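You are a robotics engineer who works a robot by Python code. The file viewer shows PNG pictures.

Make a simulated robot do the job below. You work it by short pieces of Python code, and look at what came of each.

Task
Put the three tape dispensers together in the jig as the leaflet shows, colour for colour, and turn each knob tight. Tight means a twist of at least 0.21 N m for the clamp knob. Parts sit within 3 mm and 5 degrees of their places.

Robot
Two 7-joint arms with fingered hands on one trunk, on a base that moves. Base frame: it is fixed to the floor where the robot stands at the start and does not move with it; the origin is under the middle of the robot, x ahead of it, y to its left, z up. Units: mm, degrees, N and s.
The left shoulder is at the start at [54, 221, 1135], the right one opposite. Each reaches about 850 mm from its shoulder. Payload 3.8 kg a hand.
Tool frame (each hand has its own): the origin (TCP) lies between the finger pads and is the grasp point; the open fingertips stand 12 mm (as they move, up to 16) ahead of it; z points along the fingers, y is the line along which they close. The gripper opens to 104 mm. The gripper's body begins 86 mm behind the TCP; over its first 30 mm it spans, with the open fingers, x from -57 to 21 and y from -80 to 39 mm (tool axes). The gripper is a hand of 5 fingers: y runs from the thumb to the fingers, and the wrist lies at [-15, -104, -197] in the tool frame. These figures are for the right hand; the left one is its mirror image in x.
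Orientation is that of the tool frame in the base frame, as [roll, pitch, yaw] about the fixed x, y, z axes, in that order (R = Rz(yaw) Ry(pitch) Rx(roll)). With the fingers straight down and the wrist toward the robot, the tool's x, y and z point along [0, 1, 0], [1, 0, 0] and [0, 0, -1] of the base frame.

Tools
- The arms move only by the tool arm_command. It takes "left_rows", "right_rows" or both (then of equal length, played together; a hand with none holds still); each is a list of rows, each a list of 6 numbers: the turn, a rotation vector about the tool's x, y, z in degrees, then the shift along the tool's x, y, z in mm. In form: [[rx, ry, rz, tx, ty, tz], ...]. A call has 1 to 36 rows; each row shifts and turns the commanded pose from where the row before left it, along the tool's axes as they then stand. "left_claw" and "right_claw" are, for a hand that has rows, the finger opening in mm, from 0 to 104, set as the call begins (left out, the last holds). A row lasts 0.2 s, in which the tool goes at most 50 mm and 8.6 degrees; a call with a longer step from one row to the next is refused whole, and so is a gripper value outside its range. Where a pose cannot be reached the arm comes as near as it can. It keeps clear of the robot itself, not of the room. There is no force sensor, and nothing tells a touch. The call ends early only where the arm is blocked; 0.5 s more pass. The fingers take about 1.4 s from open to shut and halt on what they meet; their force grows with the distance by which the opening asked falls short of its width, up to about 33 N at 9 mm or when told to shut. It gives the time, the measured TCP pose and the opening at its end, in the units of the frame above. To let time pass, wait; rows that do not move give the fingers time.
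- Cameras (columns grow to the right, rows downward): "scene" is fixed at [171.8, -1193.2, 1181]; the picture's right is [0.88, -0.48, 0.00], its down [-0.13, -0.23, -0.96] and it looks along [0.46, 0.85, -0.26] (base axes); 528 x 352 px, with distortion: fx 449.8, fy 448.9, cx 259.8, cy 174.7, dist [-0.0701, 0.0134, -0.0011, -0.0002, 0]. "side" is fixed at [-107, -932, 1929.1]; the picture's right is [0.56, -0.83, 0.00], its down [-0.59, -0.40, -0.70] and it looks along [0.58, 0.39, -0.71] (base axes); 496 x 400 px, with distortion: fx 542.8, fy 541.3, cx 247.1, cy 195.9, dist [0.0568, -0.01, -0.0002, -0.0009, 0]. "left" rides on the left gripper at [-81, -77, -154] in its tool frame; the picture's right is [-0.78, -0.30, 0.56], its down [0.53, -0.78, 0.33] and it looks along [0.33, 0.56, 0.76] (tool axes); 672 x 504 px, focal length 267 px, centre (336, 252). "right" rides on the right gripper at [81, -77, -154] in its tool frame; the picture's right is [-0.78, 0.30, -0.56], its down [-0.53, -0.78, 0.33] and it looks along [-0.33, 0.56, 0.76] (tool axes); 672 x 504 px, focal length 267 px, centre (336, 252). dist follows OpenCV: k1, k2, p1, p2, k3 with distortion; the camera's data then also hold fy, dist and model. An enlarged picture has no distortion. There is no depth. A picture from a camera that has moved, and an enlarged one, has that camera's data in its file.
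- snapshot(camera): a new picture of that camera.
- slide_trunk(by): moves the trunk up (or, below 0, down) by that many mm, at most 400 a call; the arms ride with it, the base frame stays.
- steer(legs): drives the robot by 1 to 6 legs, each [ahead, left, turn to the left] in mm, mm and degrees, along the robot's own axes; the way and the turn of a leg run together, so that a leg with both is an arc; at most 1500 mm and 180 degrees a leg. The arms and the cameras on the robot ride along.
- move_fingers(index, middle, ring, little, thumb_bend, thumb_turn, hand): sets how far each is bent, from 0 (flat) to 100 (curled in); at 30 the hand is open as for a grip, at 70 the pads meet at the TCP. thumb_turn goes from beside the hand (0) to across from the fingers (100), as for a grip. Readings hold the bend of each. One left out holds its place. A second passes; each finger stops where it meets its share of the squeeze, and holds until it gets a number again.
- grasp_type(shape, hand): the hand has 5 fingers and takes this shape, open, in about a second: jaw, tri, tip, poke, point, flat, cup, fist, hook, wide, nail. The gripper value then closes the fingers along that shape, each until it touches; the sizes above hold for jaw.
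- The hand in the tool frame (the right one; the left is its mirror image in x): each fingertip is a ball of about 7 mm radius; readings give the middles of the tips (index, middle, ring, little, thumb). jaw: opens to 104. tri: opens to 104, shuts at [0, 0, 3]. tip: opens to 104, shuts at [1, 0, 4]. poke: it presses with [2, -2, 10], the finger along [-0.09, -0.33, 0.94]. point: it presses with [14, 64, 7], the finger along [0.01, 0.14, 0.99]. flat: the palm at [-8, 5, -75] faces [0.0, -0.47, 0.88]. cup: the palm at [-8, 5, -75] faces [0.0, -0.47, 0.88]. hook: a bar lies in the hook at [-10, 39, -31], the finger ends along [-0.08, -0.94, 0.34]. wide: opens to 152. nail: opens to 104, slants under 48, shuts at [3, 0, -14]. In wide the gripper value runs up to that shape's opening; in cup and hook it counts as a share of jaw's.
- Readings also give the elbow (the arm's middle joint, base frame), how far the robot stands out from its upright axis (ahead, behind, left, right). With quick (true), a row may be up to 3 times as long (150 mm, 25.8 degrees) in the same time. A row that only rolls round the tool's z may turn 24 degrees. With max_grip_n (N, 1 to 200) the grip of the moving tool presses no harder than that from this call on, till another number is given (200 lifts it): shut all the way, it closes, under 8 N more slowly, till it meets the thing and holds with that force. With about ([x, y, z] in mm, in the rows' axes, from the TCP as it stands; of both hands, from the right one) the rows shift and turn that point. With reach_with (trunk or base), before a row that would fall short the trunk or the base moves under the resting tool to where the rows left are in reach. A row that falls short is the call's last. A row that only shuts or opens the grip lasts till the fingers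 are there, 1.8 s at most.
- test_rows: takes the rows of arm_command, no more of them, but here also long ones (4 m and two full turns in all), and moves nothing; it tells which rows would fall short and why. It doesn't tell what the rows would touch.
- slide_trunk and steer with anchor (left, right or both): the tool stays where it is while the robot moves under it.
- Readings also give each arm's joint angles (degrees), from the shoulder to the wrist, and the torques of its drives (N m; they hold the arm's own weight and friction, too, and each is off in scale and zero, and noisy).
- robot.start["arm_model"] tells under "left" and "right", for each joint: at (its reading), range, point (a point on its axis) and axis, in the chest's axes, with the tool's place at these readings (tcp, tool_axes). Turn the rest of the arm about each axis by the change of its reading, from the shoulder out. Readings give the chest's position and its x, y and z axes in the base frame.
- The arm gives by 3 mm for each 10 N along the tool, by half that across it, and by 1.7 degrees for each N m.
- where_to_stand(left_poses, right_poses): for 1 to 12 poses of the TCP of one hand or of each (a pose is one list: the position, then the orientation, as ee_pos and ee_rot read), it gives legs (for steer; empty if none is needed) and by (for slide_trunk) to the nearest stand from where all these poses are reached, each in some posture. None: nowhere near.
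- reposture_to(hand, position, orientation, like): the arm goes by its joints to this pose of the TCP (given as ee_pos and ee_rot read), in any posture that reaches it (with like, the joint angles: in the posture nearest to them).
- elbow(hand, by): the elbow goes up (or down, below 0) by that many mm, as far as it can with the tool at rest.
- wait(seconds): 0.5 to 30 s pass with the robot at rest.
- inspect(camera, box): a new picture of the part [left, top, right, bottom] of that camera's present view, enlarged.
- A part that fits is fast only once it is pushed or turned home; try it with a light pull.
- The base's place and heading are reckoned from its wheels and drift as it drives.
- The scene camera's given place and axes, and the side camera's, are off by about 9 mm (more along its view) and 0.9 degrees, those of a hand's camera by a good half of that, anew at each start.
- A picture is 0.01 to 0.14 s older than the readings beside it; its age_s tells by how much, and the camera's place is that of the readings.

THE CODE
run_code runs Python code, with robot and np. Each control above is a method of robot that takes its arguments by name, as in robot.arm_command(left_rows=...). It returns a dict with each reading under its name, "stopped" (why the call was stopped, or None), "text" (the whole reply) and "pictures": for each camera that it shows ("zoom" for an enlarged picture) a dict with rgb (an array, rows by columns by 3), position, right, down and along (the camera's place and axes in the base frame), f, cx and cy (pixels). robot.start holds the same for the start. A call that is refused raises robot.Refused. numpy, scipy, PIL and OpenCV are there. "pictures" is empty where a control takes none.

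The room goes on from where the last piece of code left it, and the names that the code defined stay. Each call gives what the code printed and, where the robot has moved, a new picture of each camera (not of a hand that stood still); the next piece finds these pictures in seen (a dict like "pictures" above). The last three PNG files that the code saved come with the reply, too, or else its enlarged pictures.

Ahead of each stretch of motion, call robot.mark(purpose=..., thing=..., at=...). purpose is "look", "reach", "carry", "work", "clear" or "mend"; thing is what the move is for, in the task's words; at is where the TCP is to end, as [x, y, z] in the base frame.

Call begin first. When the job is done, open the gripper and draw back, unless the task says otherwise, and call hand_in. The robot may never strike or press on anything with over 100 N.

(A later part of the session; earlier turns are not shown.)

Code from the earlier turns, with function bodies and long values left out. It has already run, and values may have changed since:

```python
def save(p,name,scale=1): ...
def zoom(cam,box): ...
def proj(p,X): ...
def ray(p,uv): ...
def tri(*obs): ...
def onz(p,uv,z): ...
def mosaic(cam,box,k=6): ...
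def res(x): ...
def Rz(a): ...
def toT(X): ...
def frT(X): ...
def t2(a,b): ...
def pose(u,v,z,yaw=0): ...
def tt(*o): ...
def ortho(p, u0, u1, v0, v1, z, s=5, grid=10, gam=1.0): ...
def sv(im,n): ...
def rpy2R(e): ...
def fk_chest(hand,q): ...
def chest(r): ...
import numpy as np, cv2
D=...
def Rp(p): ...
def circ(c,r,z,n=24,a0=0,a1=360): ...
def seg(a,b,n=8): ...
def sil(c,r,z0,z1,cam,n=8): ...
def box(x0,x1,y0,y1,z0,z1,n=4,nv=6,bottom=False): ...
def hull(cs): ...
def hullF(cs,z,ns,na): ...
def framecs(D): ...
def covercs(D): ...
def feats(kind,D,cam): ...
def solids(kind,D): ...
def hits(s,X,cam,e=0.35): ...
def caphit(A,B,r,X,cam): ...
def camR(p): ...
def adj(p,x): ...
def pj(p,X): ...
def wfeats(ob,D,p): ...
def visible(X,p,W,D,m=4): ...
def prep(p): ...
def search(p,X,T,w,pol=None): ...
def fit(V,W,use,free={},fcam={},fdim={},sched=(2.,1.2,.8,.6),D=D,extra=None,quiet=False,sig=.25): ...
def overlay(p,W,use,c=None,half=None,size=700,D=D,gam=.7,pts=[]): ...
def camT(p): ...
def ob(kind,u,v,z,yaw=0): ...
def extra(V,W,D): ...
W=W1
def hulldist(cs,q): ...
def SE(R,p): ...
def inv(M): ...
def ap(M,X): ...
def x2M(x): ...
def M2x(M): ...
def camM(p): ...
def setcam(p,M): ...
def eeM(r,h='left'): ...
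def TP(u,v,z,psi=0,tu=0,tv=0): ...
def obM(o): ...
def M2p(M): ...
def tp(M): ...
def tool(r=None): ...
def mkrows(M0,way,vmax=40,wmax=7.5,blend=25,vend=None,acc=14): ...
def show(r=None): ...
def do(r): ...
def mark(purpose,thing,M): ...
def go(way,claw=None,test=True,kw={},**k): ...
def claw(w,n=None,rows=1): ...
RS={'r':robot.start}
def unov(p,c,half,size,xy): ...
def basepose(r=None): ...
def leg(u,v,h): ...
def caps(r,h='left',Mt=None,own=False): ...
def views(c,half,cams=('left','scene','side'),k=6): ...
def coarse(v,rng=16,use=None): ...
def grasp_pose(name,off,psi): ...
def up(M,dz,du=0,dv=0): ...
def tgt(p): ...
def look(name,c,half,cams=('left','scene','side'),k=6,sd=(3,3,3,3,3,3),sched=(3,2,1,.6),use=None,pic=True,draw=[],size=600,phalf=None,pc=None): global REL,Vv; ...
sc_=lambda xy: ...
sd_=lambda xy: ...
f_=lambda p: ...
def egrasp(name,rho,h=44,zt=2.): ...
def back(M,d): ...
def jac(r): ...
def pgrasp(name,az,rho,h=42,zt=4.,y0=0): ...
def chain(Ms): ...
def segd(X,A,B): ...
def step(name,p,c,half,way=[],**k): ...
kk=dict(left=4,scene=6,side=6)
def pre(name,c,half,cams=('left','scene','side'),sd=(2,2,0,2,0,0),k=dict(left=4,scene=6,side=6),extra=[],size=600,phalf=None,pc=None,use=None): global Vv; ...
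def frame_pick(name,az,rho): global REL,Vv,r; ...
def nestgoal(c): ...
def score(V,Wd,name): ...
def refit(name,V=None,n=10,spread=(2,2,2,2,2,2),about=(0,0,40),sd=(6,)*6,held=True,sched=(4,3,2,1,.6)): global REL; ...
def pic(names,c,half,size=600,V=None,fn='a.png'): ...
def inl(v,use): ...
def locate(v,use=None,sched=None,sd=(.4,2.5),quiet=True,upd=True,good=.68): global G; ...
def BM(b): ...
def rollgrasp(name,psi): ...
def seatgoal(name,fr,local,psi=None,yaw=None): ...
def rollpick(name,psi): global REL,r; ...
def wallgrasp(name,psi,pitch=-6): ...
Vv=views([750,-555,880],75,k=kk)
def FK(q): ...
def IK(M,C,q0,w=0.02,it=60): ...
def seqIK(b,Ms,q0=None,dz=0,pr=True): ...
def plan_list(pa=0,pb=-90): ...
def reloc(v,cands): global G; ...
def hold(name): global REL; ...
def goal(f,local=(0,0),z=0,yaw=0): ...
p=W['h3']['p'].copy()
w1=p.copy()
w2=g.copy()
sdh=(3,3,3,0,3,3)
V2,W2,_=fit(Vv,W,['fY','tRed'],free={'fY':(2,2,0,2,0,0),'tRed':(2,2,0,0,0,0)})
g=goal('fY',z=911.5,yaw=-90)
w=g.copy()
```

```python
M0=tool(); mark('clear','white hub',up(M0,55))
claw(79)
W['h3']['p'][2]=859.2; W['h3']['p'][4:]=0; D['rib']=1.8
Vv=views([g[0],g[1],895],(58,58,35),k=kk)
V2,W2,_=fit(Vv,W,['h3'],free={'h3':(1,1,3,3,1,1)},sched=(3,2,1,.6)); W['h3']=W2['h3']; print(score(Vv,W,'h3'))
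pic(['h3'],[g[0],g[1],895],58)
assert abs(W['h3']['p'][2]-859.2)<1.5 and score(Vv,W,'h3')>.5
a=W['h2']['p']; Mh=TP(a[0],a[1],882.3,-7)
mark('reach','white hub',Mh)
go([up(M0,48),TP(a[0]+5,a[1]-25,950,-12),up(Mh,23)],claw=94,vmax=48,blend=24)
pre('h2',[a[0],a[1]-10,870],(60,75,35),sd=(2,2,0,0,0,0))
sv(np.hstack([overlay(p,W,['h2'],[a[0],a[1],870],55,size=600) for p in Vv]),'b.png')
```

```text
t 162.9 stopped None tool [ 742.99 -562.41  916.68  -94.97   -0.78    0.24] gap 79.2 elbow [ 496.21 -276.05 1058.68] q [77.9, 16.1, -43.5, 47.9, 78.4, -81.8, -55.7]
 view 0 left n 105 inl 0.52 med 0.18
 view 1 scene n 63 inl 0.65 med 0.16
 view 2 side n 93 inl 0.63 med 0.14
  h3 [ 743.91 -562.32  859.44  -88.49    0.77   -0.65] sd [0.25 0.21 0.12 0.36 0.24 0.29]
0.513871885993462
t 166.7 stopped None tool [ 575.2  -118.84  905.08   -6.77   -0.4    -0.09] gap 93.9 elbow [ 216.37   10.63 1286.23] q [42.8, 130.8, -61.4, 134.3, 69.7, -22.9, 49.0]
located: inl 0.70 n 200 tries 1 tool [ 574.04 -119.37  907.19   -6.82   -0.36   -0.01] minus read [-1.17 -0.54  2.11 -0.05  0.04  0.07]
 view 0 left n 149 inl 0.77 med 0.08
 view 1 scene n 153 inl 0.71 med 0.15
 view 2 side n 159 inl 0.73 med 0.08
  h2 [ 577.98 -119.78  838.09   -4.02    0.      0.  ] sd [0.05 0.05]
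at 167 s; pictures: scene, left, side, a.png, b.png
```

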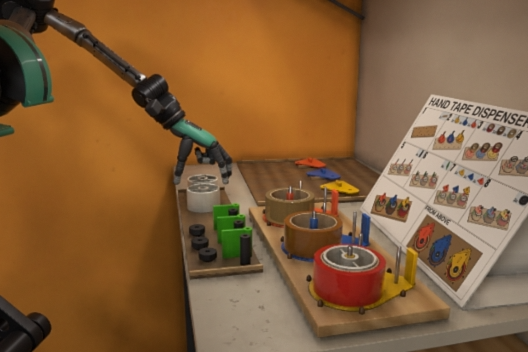

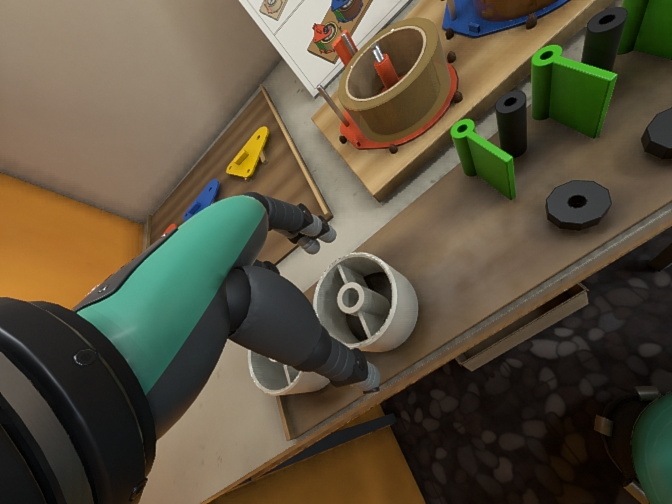

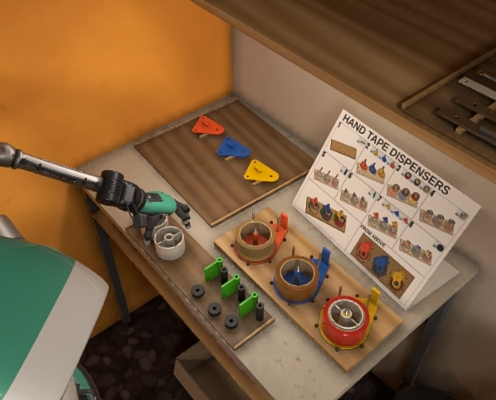

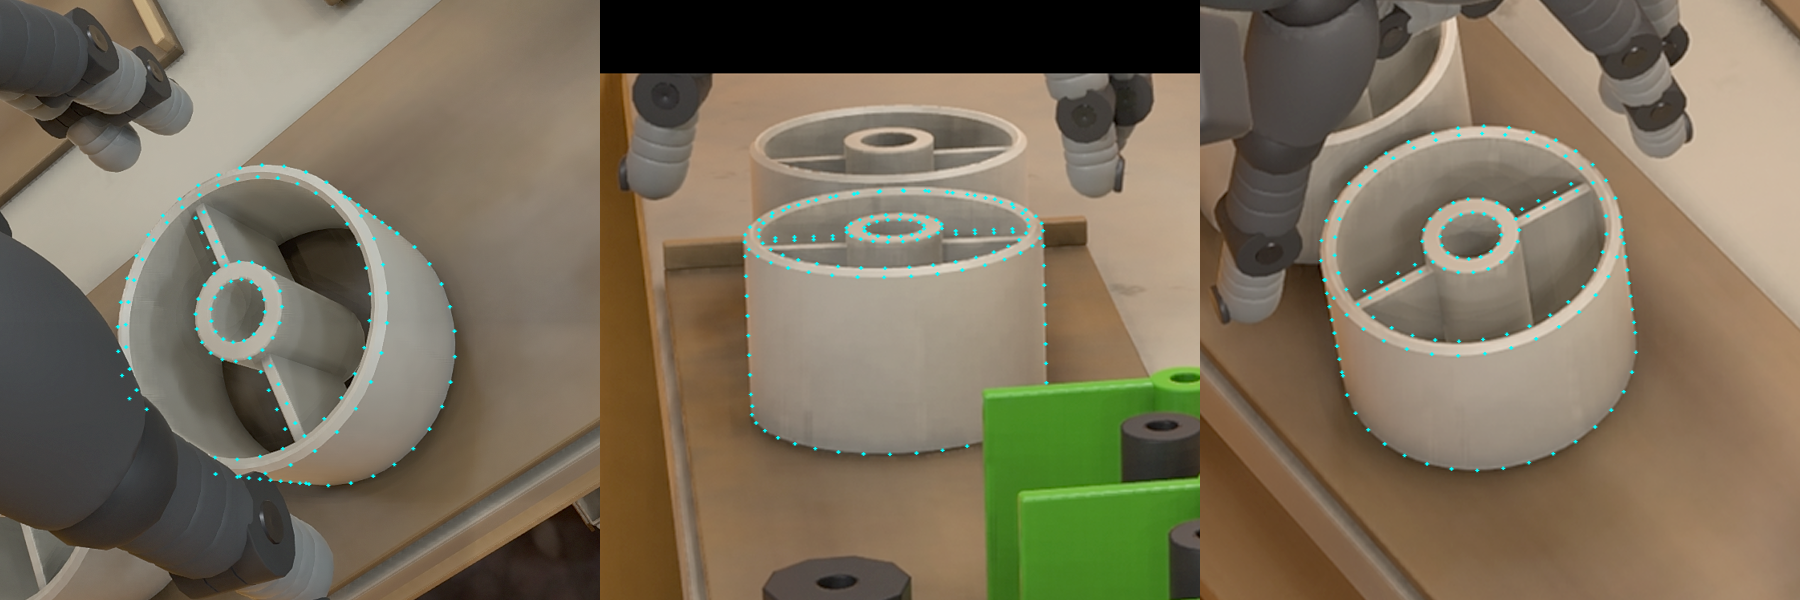

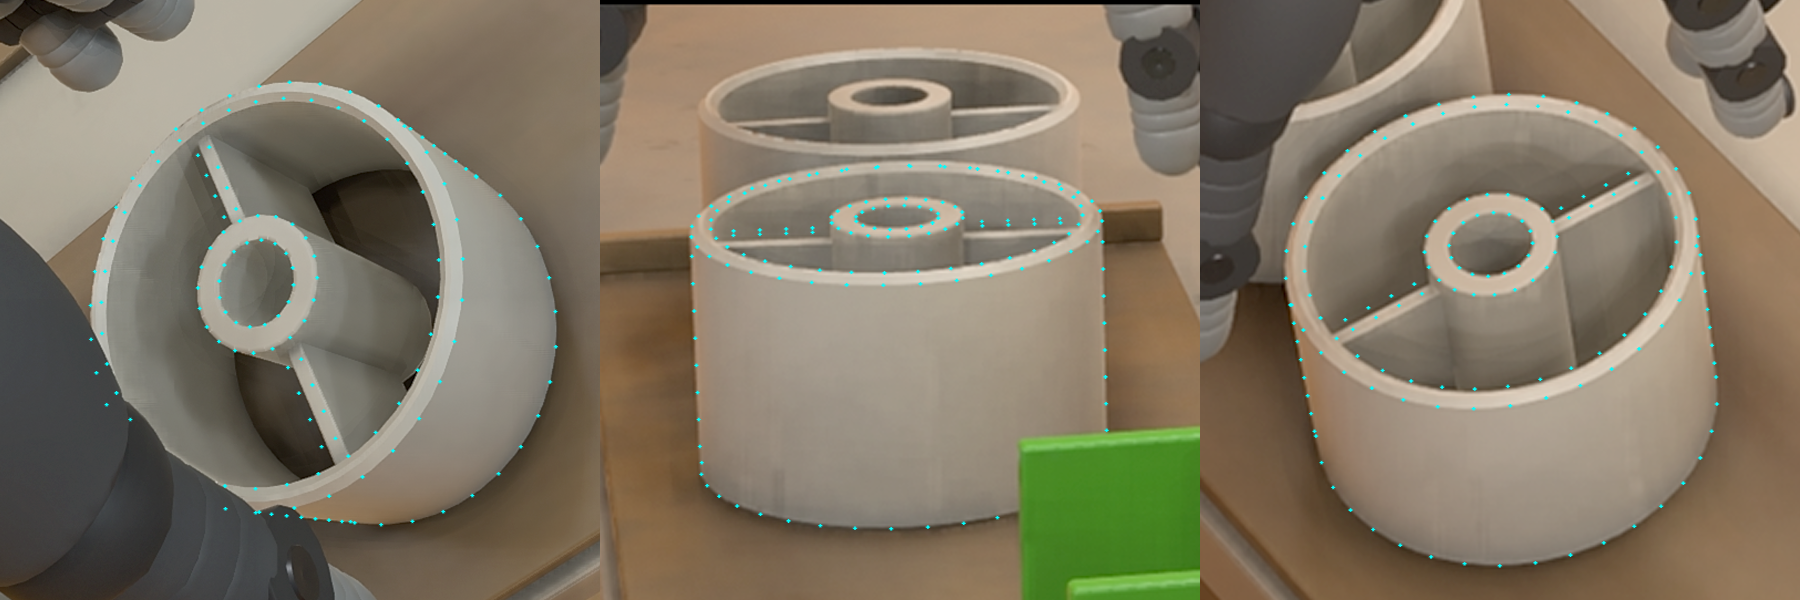

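```python
D['rib']=3.2
V2,W2,D2=fit(Vv,W,['h2'],free={'h2':(0,0,0,3,0,0)},fdim={'rib':1},sched=(1.2,.8,.6)); W['h2']=W2['h2']; D['rib']=float(D2['rib'])
def hub_pick(h,f,psi):
    a=W[h]['p'].copy(); Mh=TP(a[0],a[1],882.0,psi)
    go([Mh],vmax=14,acc=7); claw(60,10); hold(h)
    look(h,[a[0],a[1],870],50,k=kk,sd=(3,3,2,0,2,2),pic=False); s=score(Vv,W,h); print(s,RS['r']['left_fingertips']); assert s>.5 and RS['r']['left_finger_gap']>63
    p=W[h]['p'].copy(); g=goal(f,z=926,yaw=-90.5)
    w1=p.copy(); w1[2]=934; w1[3]-=5; w1[4:]=0
    w2=g.copy(); w2[2]=941
    gs=g.copy(); gs[2]=872; mark('carry','white hub',tgt(gs))
    step(h,g,[g[0],g[1],925],(58,58,55),way=[tgt(w1),tgt(w2)],vmax=45,blend=22,k=kk,sd=sdh,draw=[f])
    print(RS['r']['left_fingertips'],score(Vv,W,h))
hub_pick('h2','fB',-7)
```

```text
view 0 left n 149 inl 0.85 med 0.07
 view 1 scene n 145 inl 0.77 med 0.13
 view 2 side n 151 inl 0.79 med 0.08
  h2 [ 577.98 -119.78  838.09   -3.95    0.      0.  ] sd [0.29]
   {'rib': 4.12}
t 167.8 stopped None tool [ 579.03 -120.83  879.9    -6.82    0.33   -0.1 ] gap 93.9 elbow [ 234.1    25.37 1265.26] q [44.3, 125.3, -65.2, 132.9, 59.0, -25.0, 55.6]
t 169.1 stopped None tool [ 579.25 -120.87  880.1    -6.82    0.33   -0.1 ] gap 68.3 elbow [ 231.96   21.95 1265.16] q [44.4, 125.3, -65.1, 132.9, 59.0, -25.0, 55.6]
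located: inl 0.76 n 25 tries 1 tool [ 578.64 -119.77  880.88   -6.73    0.4    -0.23] minus read [-0.61  1.11  0.79  0.09  0.06 -0.13]
 view 0 left n 114 inl 0.46 med 0.25
 view 1 scene n 132 inl 0.78 med 0.18
 view 2 side n 128 inl 0.74 med 0.14
  h2 [ 579.04 -119.67  838.46   -3.86    0.69   -0.07] sd [0.11 0.13 0.08 0.14 0.14]
moved in hand [ 0.63  0.11 -0.    1.63 -0.93 -0.42]
0.5506801396440876 [[-8.4, 40.4, 3.1], [8.9, 40.1, 3.3], [25.2, -7.2, -59.2], [36.0, -7.8, -64.2], [-0.2, -41.7, 2.8]]
t 173.0 stopped None tool [ 742.3  -413.31  970.19  -92.73   -0.18    0.23] gap 67.9 elbow [ 486.75 -167.53 1058.79] q [73.5, 37.2, -37.3, 66.4, 86.4, -91.9, -53.5]
located: inl 0.69 n 418 tries 1 tool [ 743.83 -415.14  966.78  -92.9    -0.36    0.66] minus read [ 1.53 -1.83 -3.41 -0.17 -0.18  0.42]
 view 0 left n 110 inl 0.82 med 0.08
 view 1 scene n 94 inl 0.59 med 0.27
 view 2 side n 100 inl 0.78 med 0.11
  h2 [ 743.45 -415.72  924.82  -90.03   -0.43    0.83] sd [0.13 0.14 0.09 0.18 0.17]
moved in hand [-0.46 -0.25 -0.    0.07  0.29  0.47]
arm: asked [ 162.62 -293.98   87.54  -85.57   -0.58    0.51] error [ 2.57 -1.39 -1.64 -0.6  -0.18  0.37]
part error [ 2.58 -1.6  -1.18 -0.6  -0.43  0.83]
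torques [15.95, 2.3, 7.14, 3.45, 0.69, 0.45, -0.14]
[[-8.4, 40.4, 3.1], [8.9, 40.1, 3.3], [25.7, -4.4, -65.0], [36.7, -6.9, -70.1], [-0.2, -41.7, 2.8]] 0.6259997006759349
at 173 s; pictures: scene, left, side, a.png
```

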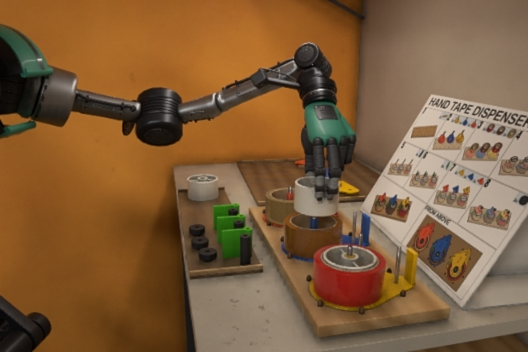

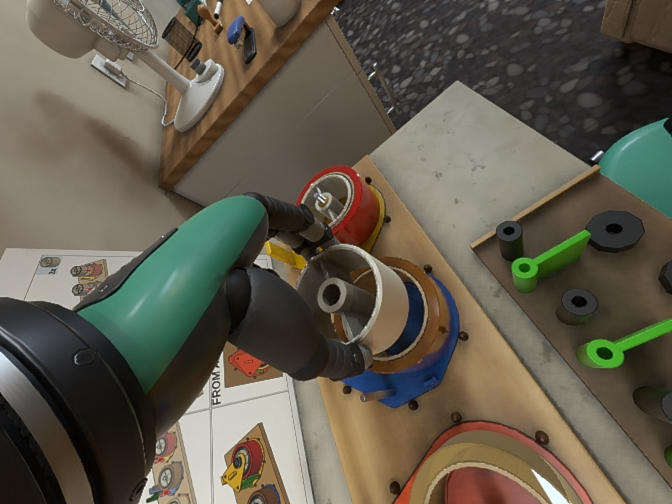

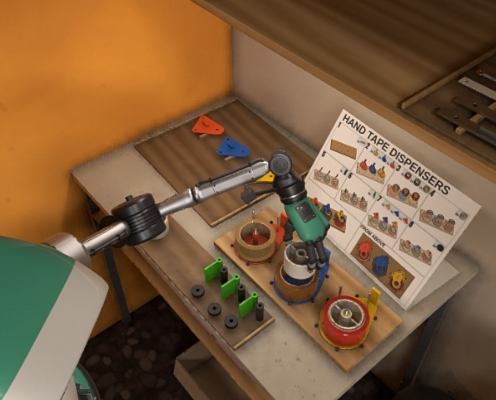

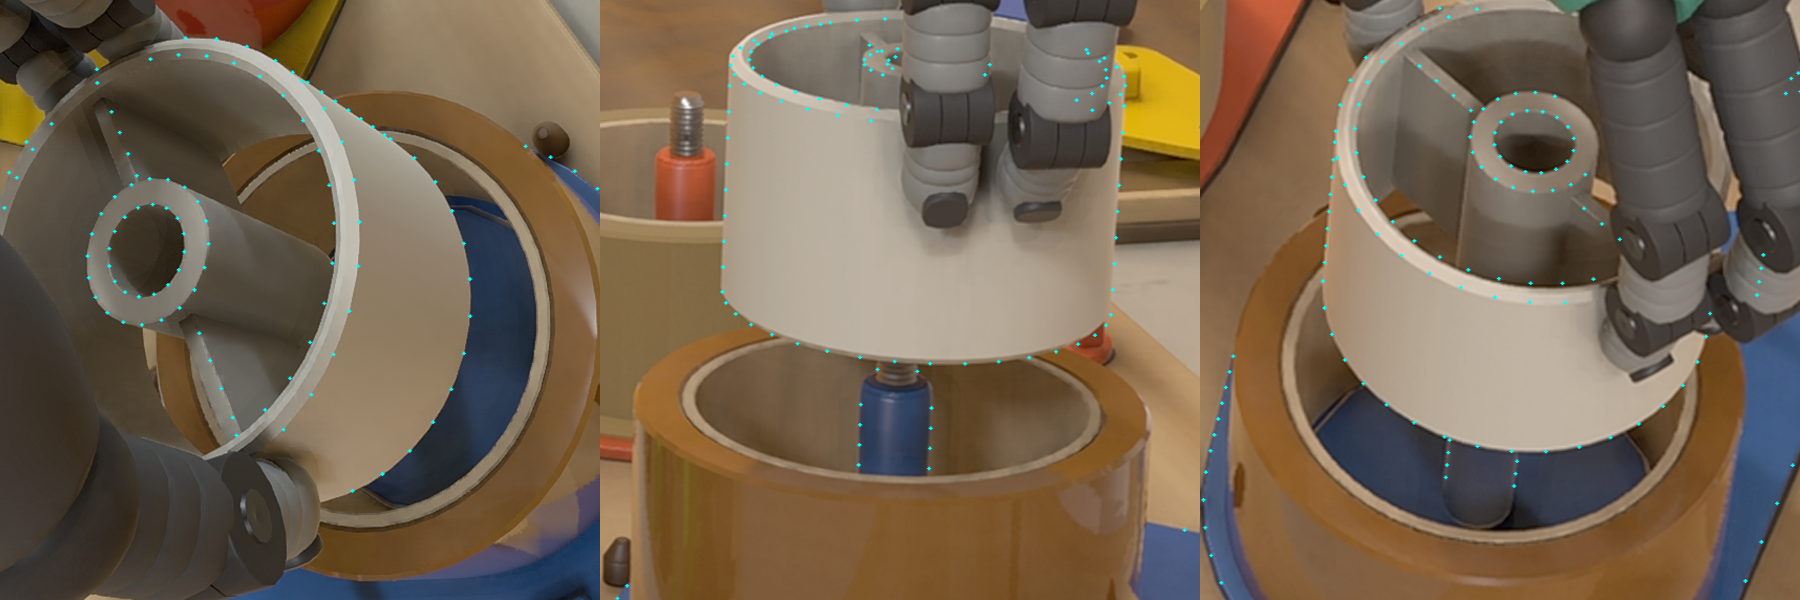

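```python
def hub_place(h,f,t):
    c=W[f]['p']
    look(h,[c[0],c[1],925],(58,58,55),k=kk,sd=sdh,pic=False)
    V2,W2,_=fit(Vv,W,[f,t],free={f:(2,2,0,1,0,0),t:(2,2,0,0,0,0)}); W[f]=W2[f]; W[t]=W2[t]
    g=goal(f,z=911.5,yaw=-89.5); g[:2]=(W[f]['p'][:2]+W[t]['p'][:2])/2
    w=g.copy(); w[2]=min(924,W[h]['p'][2]-1)
    step(h,g,[g[0],g[1],920],(58,58,50),way=[tgt(w)],vmax=10,acc=5,blend=3,k=kk,sd=sdh,draw=[t])
    e=np.linalg.norm(W[h]['p'][:2]-g[:2]); print('err',e); assert e<1.5
    g[2]=917.8-(tool()[2,3]-W[h]['p'][2]); w=g.copy(); w[2]=908
    step(h,g,[g[0],g[1],895],(58,58,35),way=[tgt(w)],vmax=10,acc=5,blend=2,k=kk,sd=sdh,draw=[t])
    print(RS['r']['left_fingertips'],score(Vv,W,h)); return g
g=hub_place('h2','fB','tBrown')
```

```text
located: inl 0.68 n 432 tries 1 tool [ 743.95 -415.12  966.72  -92.91   -0.37    0.73] minus read [ 0.12  0.02 -0.07 -0.01 -0.01  0.07]
 view 0 left n 113 inl 0.81 med 0.10
 view 1 scene n 92 inl 0.61 med 0.25
 view 2 side n 100 inl 0.75 med 0.12
  h2 [ 743.47 -415.7   924.79  -90.04   -0.47    0.9 ] sd [0.13 0.14 0.09 0.18 0.17]
moved in hand [-0.01 -0.03 -0.   -0.01 -0.05  0.03]
 view 0 left n 171 inl 0.88 med 0.17
 view 1 scene n 170 inl 0.81 med 0.13
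 view 2 side n 185 inl 0.55 med 0.29
  fB [ 740.9  -413.75  853.21    0.85    0.      0.  ] sd [0.07 0.09 0.13]
  tBrown [ 739.83 -414.24  856.21   -0.06   -0.15   -0.09] sd [0.05 0.06]
t 174.3 stopped None tool [ 739.64 -415.67  952.44  -91.31   -0.09    0.12] gap 67.9 elbow [ 487.2  -159.29 1040.86] q [70.3, 38.8, -37.0, 70.5, 85.6, -89.5, -51.3]
located: inl 0.79 n 390 tries 1 tool [ 738.47 -414.43  953.32  -91.2     0.23    0.06] minus read [-1.17  1.24  0.87  0.11  0.32 -0.05]
 view 0 left n 116 inl 0.80 med 0.15
 view 1 scene n 92 inl 0.66 med 0.15
 view 2 side n 100 inl 0.71 med 0.13
  h2 [ 738.52 -414.37  911.44  -88.34    0.41   -0.03] sd [0.12 0.14 0.1  0.18 0.16]
moved in hand [ 0.27  0.28  0.   -0.19  0.04  0.05]
arm: asked [ -3.77   1.35 -13.29   1.39   0.47  -0.9 ] error [-1.71 -0.66 -0.11  0.31  0.12  0.24]
part error [-1.85 -0.38 -0.06  0.31  0.41 -0.03]
torques [15.96, 2.81, 7.36, 3.47, 0.65, 0.38, -0.12]
err 1.8907207383279157
Traceback (most recent call last):
  File "code103", line 12, in <module>
    g=hub_place('h2','fB','tBrown')
  File "code103", line 8, in hub_place
    e=np.linalg.norm(W[h]['p'][:2]-g[:2]); print('err',e); assert e<1.5
                                                                  ^^^^^
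AssertionError
at 174 s; pictures: scene, left, side, a.png
```

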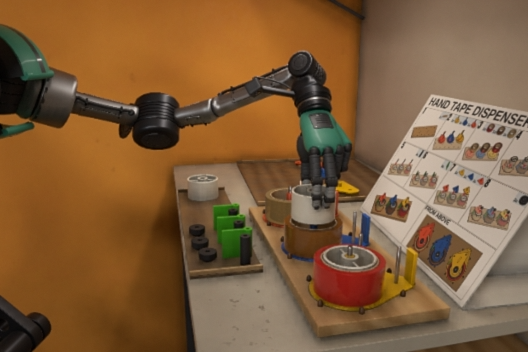

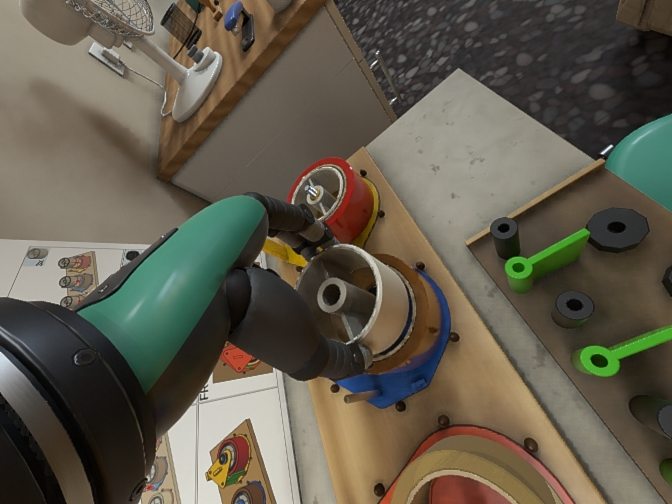

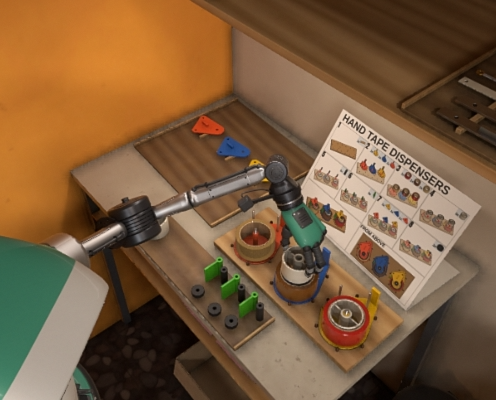

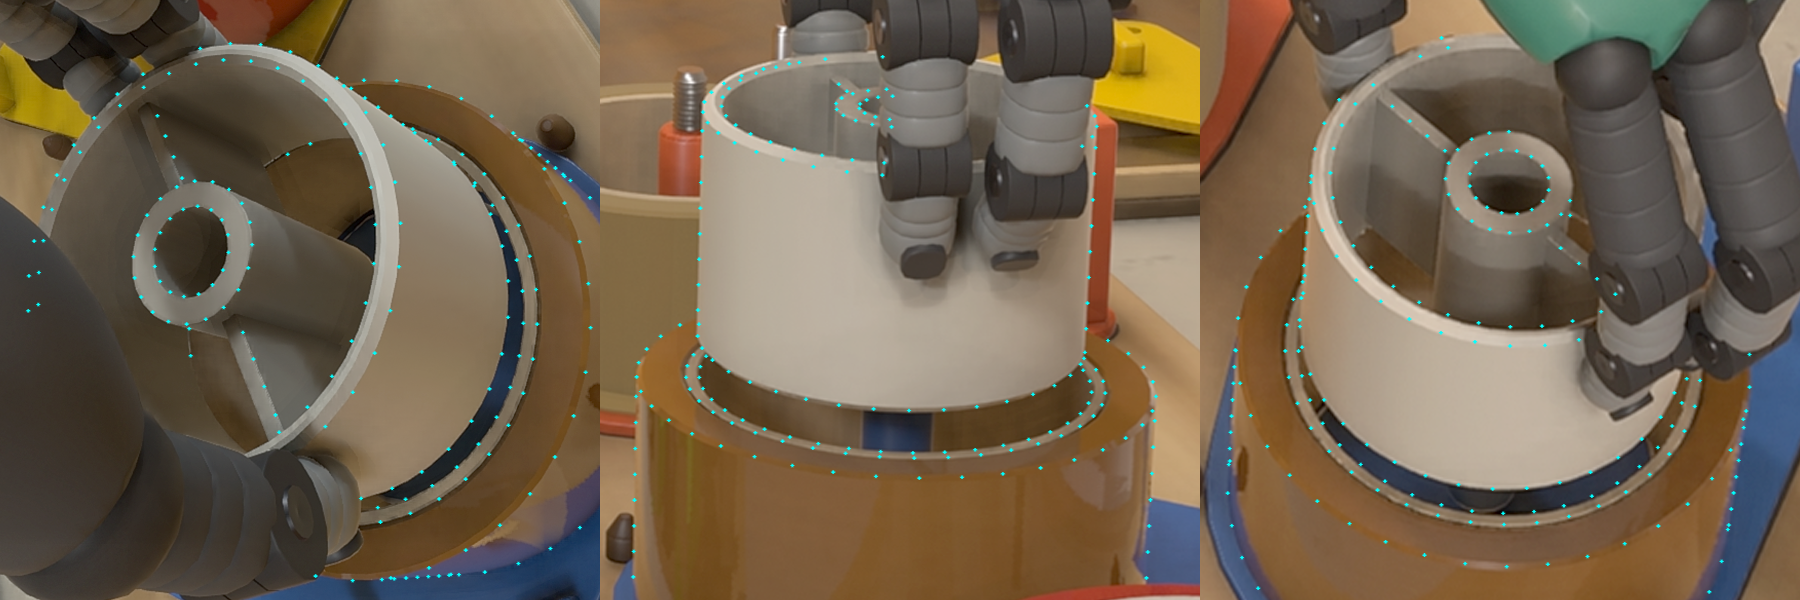

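```python
def hub_down(h,f,t):
    g=goal(f,z=0,yaw=-89.5); g[:2]=(W[f]['p'][:2]*.6+W[t]['p'][:2]*.4)
    g[2]=917.8-(tool()[2,3]-W[h]['p'][2]); w=g.copy(); w[2]=909.5
    step(h,g,[g[0],g[1],895],(58,58,35),way=[tgt(w)],vmax=10,acc=3,blend=1,k=kk,sd=sdh,draw=[t])
    print(RS['r']['left_fingertips'],score(Vv,W,h)); return g
g=hub_down('h2','fB','tBrown')
```

```text
t 176.1 stopped None tool [ 739.48 -413.44  917.21  -91.6     0.03    0.07] gap 67.9 elbow [ 477.99 -154.48 1030.98] q [66.5, 38.8, -36.9, 70.1, 85.2, -86.5, -54.3]
located: inl 0.80 n 275 tries 1 tool [ 739.14 -413.56  917.61  -91.66    0.01    0.14] minus read [-0.34 -0.11  0.4  -0.06 -0.02  0.08]
 view 0 left n 98 inl 0.69 med 0.17
 view 1 scene n 63 inl 0.75 med 0.15
 view 2 side n 77 inl 0.57 med 0.22
  h2 [ 741.16 -413.13  875.87  -88.79    0.71   -2.37] sd [0.23 0.23 0.12 0.26 0.28]
moved in hand [ 2.43  0.47  0.   -0.49  2.05  0.13]
arm: asked [  1.98   0.72 -35.52  -0.31  -0.41   0.03] error [-1.31  0.15 -0.19 -0.14  0.19  0.05]
part error [ 0.68  0.82 -0.06 -0.14  0.71 -2.37]
torques [15.52, 2.68, 6.62, 3.33, 0.83, -0.19, 0.02]
[[-8.8, 38.6, 3.8], [8.9, 40.1, 3.3], [25.7, -4.4, -65.0], [36.7, -6.9, -70.1], [-0.2, -41.7, 2.8]] 0.564993126600804
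at 176 s; pictures: scene, left, side, a.png
```

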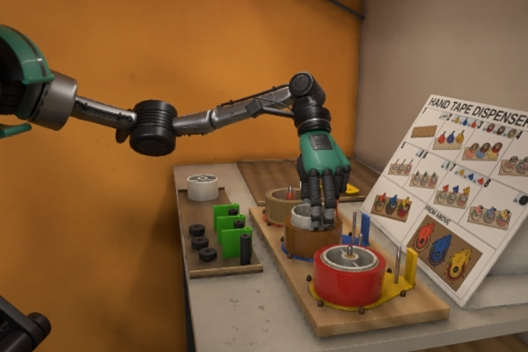

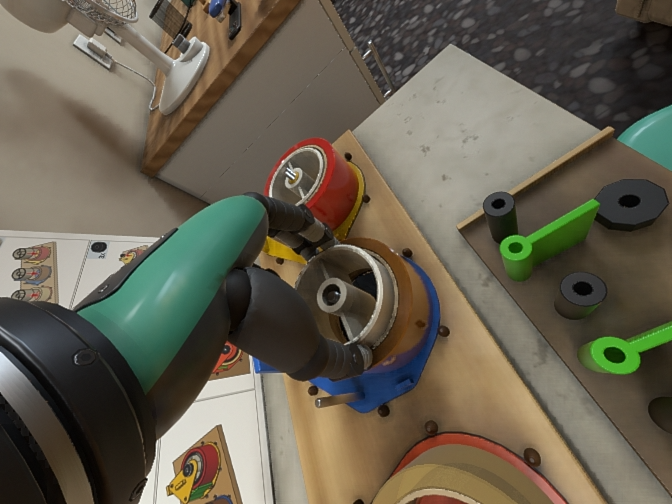

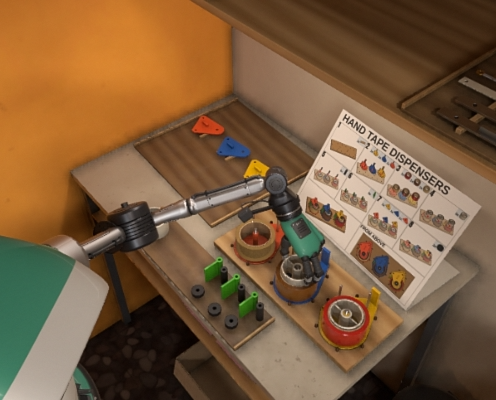

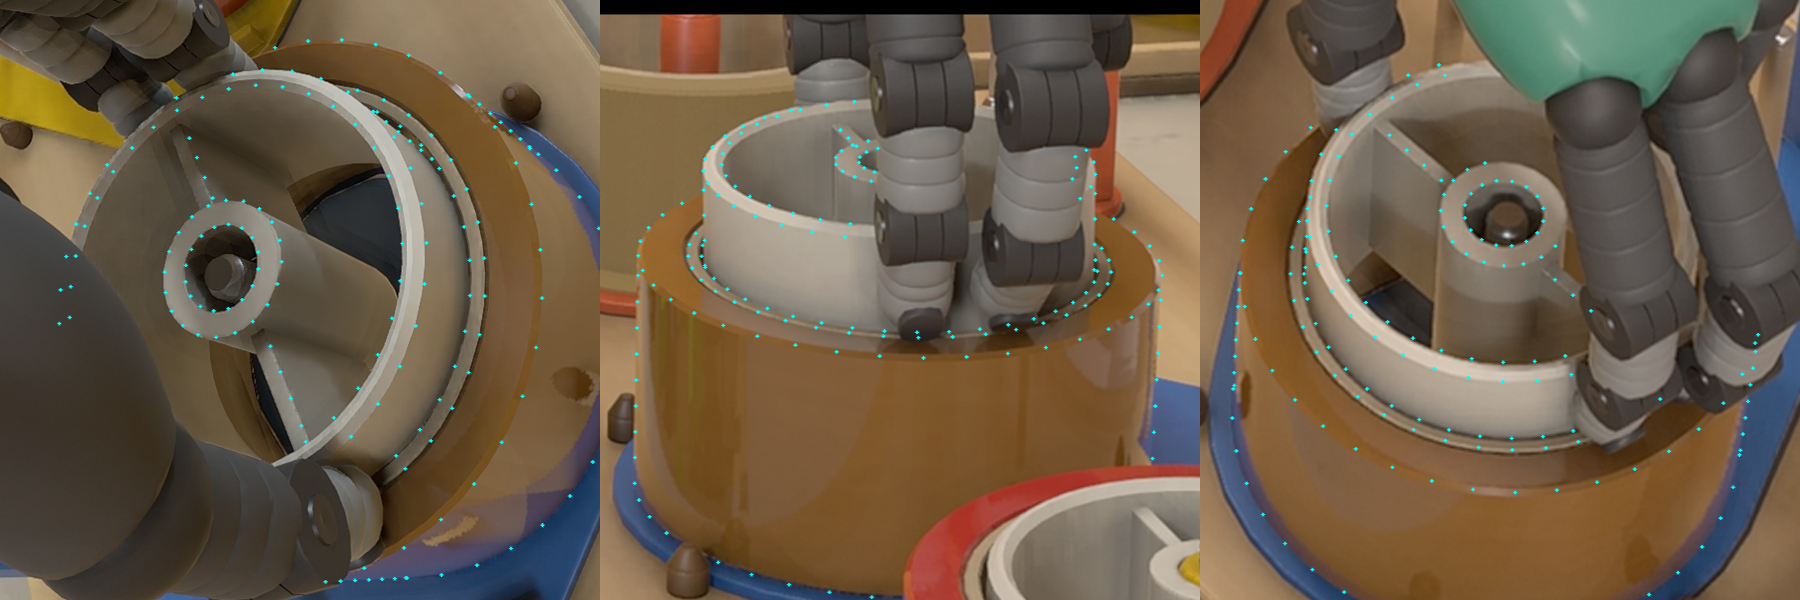

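```python
def hub_release(h,g):
    M0=tool(); mark('clear','white hub',up(M0,50))
    claw(79)
    global Vv
    W[h]['p'][2]=859.3; W[h]['p'][4:]=0; W[h]['p'][:2]=g[:2]
    Vv=views([g[0],g[1],895],(58,58,35),k=kk)
    V2,W2,_=fit(Vv,W,[h],free={h:(1,1,3,3,1,1)},fcam={0:(.1,.1,.1,1,1,1)},sched=(3,2,1,.6)); W[h]=W2[h]; s=score(V2,W,h); print(s)
    pic([h],[g[0],g[1],895],58,fn='b.png')
    assert abs(W[h]['p'][2]-859.3)<1.5 and s>.45
    return M0
M0=hub_release('h2',g)
a=W['h1']['p']; Mh=TP(a[0],a[1],882.3,-3)
mark('reach','white hub',Mh)
go([up(M0,48),TP(a[0]+12,a[1]-25,950,-10),up(Mh,23,2,0)],claw=94,vmax=48,blend=24)
pre('h1',[a[0]+30,a[1]-70,870],(110,140,35),sd=(2,2,0,2,0,0),k=dict(left=3,scene=6,side=6),pc=[a[0],a[1],870],phalf=65)
```

```text
t 177.6 stopped None tool [ 738.7  -413.47  917.91  -91.66    0.01    0.24] gap 80.5 elbow [ 478.05 -154.3  1031.66] q [66.5, 38.8, -36.9, 70.1, 85.2, -86.5, -54.2]
 view 0 left n 109 inl 0.83 med 0.08
 view 1 scene n 65 inl 0.72 med 0.19
 view 2 side n 81 inl 0.77 med 0.16
  h2 [ 740.44 -413.36  859.5   -86.53    0.53   -0.02] sd [0.26 0.26 0.17 0.35 0.24 0.27]
  cam 0 [ 0.01  0.02 -0.    0.53 -0.51  0.07] sd [0.09 0.09 0.1  0.34 0.4  0.53]
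0.6557493212447002
t 181.5 stopped None tool [585.63 -38.68 907.04  -3.26   0.07  -0.46] gap 95.8 elbow [ 252.32  -25.33 1342.76] q [24.9, 138.6, -61.1, 123.7, 113.5, -3.6, 10.7]
located: inl 0.85 n 596 tries 1 tool [585.16 -39.45 906.04  -3.06   0.03  -0.77] minus read [-0.47 -0.78 -1.    0.21 -0.04 -0.31]
 view 0 left n 147 inl 0.80 med 0.07
 view 1 scene n 151 inl 0.77 med 0.17
 view 2 side n 151 inl 0.76 med 0.10
  h1 [584.1  -37.64 838.08   0.07   0.     0.  ] sd [0.05 0.05 0.29]
at 182 s; pictures: scene, left, side, b.png, a.png
```

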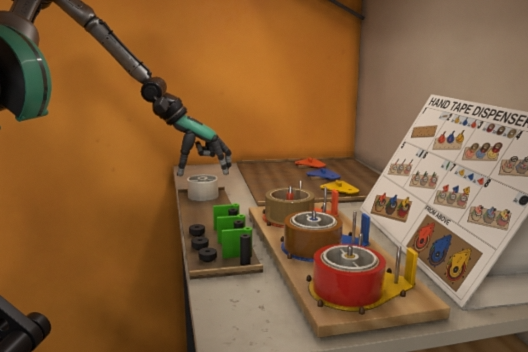

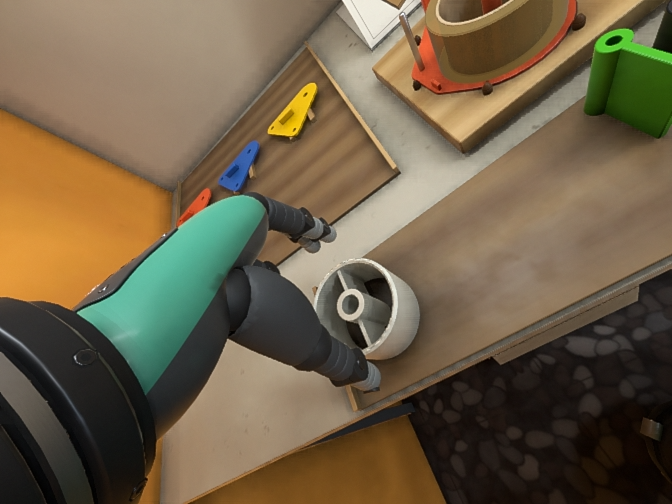

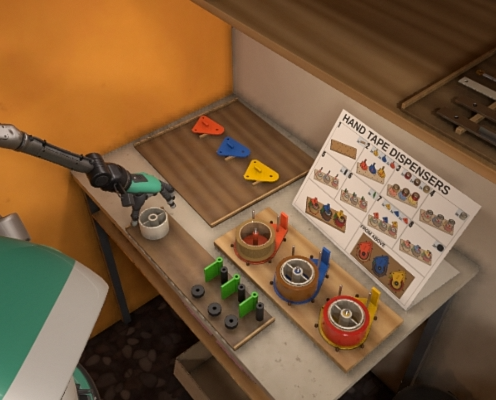

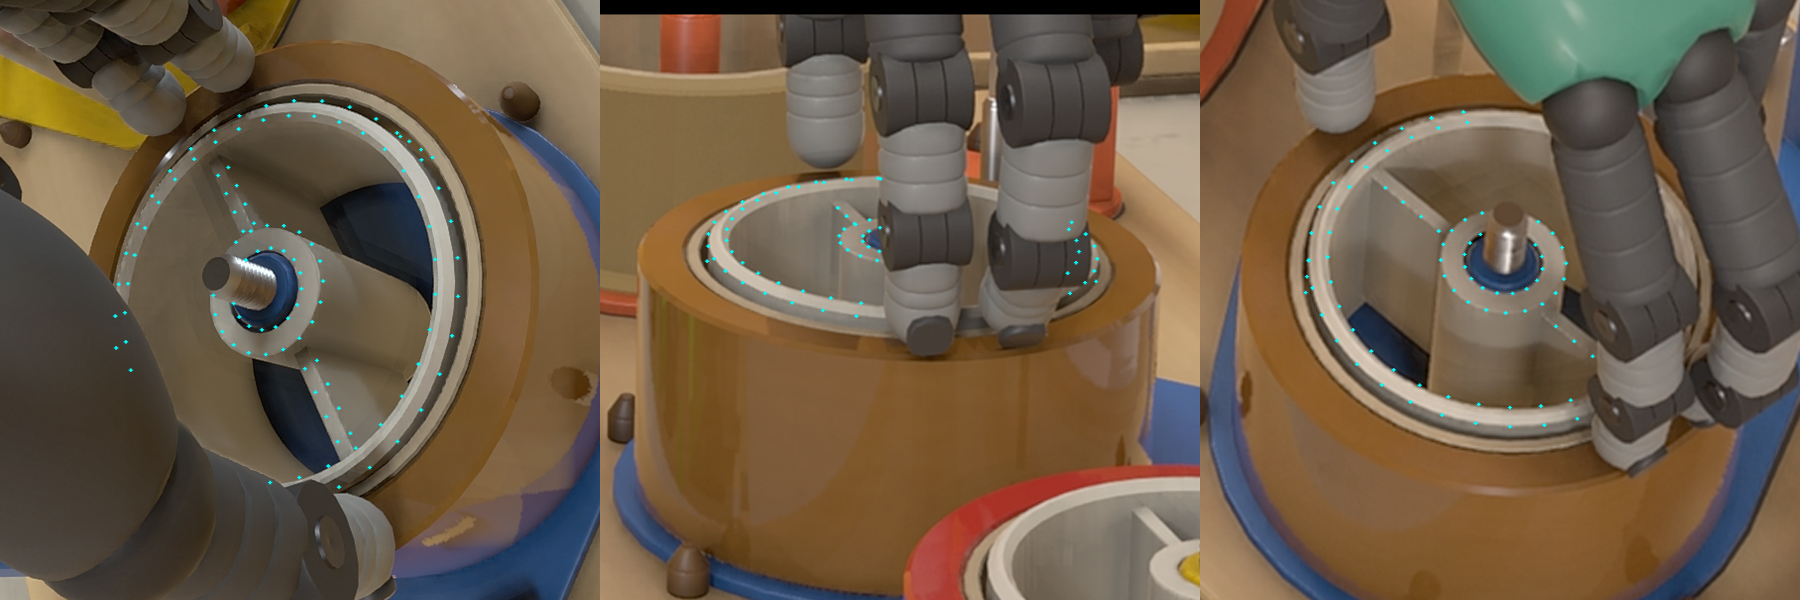

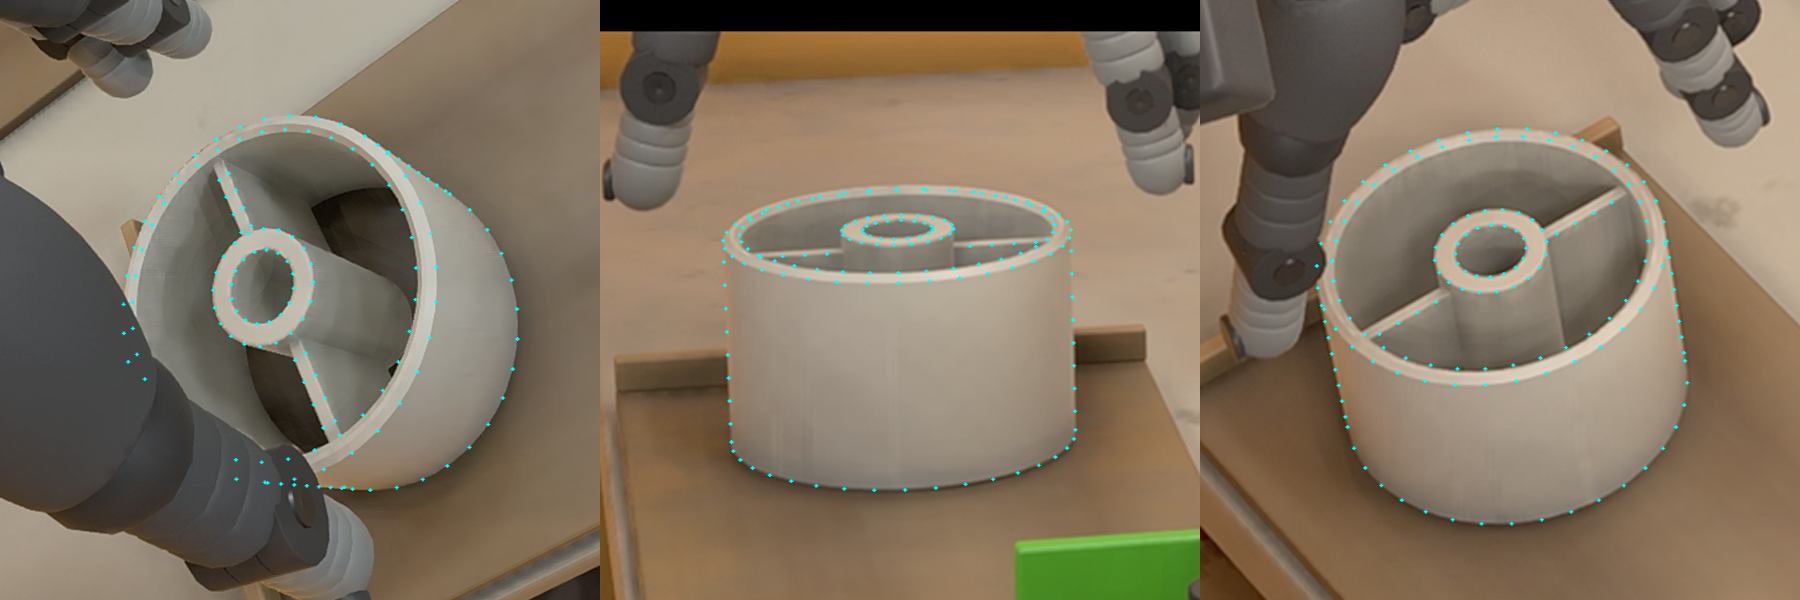

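```python
a=W['h1']['p']; b=W['fR']['p']
print(chain([TP(a[0],a[1],882,-9),TP(a[0],a[1],978,-14),TP(b[0],b[1],985,-99),TP(b[0],b[1],917,-99)]))
seqIK(basepose(),[('g',TP(a[0],a[1],882,-9)),('u',TP(a[0],a[1],978,-14)),('m',TP(660,-150,980,-55)),('o',TP(b[0],b[1],985,-99)),('d',TP(b[0],b[1],917,-99))])
def hub_pick(h,f,psi):
    a=W[h]['p'].copy(); Mh=TP(a[0],a[1],882.5,psi)
    go([Mh],vmax=14,acc=7); claw(60,10); hold(h)
    look(h,[a[0]+30,a[1]-70,870],(110,140,35),k=dict(left=3,scene=6,side=6),sd=(3,3,2,0,2,2),pic=False); s=score(Vv,W,h); print(s,RS['r']['left_fingertips']); assert s>.5 and RS['r']['left_finger_gap']>63
    p=W[h]['p'].copy(); g=goal(f,z=927,yaw=-90.5)
    w1=p.copy(); w1[2]=934; w1[3]-=8; w1[4:]=0
    w2=g.copy(); w2[2]=941
    gs=g.copy(); gs[2]=872; mark('carry','white hub',tgt(gs))
    step(h,g,[g[0],g[1],925],(58,58,55),way=[tgt(w1),tgt(w2)],vmax=45,blend=22,k=kk,sd=sdh,draw=[f])
    print(RS['r']['left_fingertips'],score(Vv,W,h))
hub_pick('h1','fR',-9)
```

```text
every row is in reach
g      err   0.0 q [ 35 130 -67 120 110 -10   2] marg  17 j2 elbow [ 234    7 1294] sw 362
u      err   0.0 q [ 63 132 -67 119 112 -39  -7] marg  15 j2 elbow [ 166   27 1249] sw 367
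m      err   0.0 q [ 67 100 -56 101 118 -61 -39] marg  43 j4 elbow [ 297   39 1167] sw 441
o      err   0.0 q [ 83  56 -54  60 107 -96 -73] marg  19 j6 elbow [ 461  -86 1106] sw 566
d      err   0.0 q [ 76  57 -55  61 108 -90 -78] marg  25 j6 elbow [ 454  -82 1084] sw 565
t 182.8 stopped None tool [584.99 -37.85 880.44  -8.76  -0.39   0.29] gap 95.8 elbow [ 233.38    8.33 1292.13] q [36.5, 130.1, -67.9, 120.1, 111.5, -10.5, 0.3]
t 183.9 stopped None tool [585.22 -37.57 880.44  -8.86  -0.29   0.28] gap 67.9 elbow [ 237.09    7.01 1291.73] q [36.4, 130.1, -67.9, 120.1, 111.4, -10.4, 0.3]
located: inl 0.87 n 358 tries 1 tool [584.34 -36.79 880.63  -8.95  -0.33   0.28] minus read [-0.88  0.78  0.19 -0.1  -0.04 -0.  ]
 view 0 left n 120 inl 0.86 med 0.13
 view 1 scene n 137 inl 0.90 med 0.14
 view 2 side n 131 inl 0.74 med 0.11
  h1 [584.7  -37.6  838.27  -0.03   0.28   0.19] sd [0.1  0.11 0.07 0.12 0.12]
moved in hand [ 0.32  0.19  0.    1.48 -0.72 -0.01]
0.7062855572970355 [[-7.9, 40.9, 4.3], [7.8, 40.8, 4.2], [24.4, -7.7, -57.3], [36.0, -8.9, -63.8], [0.6, -40.4, 2.9]]
t 187.6 stopped None tool [ 742.05 -261.04  968.01  -98.65    0.32    0.58] gap 67.2 elbow [ 463.68  -89.49 1084.06] q [75.8, 54.2, -43.7, 61.6, 101.2, -98.2, -72.6]
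located: inl 0.82 n 575 tries 1 tool [ 743.47 -262.13  969.44  -98.77    0.45    0.59] minus read [ 1.41 -1.09  1.43 -0.12  0.13  0.01]
 view 0 left n 119 inl 0.86 med 0.10
 view 1 scene n 88 inl 0.77 med 0.11
 view 2 side n 83 inl 0.69 med 0.11
  h1 [ 742.12 -262.83  927.15  -89.85    0.28   -0.22] sd [0.11 0.15 0.08 0.18 0.14]
moved in hand [ 0.2  -0.08  0.    0.46 -0.34  0.07]
arm: asked [ 158.03 -225.54   88.73  -90.09    0.42    0.33] error [ 1.09  0.19  0.08  0.28  0.36 -0.02]
part error [ 0.77 -0.    0.15  0.28  0.28 -0.22]
torques [13.65, 4.08, 7.37, 2.9, 0.86, 0.21, -0.06]
[[-7.9, 40.9, 4.3], [7.8, 40.8, 4.2], [24.6, -5.5, -66.3], [37.6, -5.6, -70.4], [-1.0, -40.9, 2.8]] 0.665690936274822
at 188 s; pictures: scene, left, side, a.png
```

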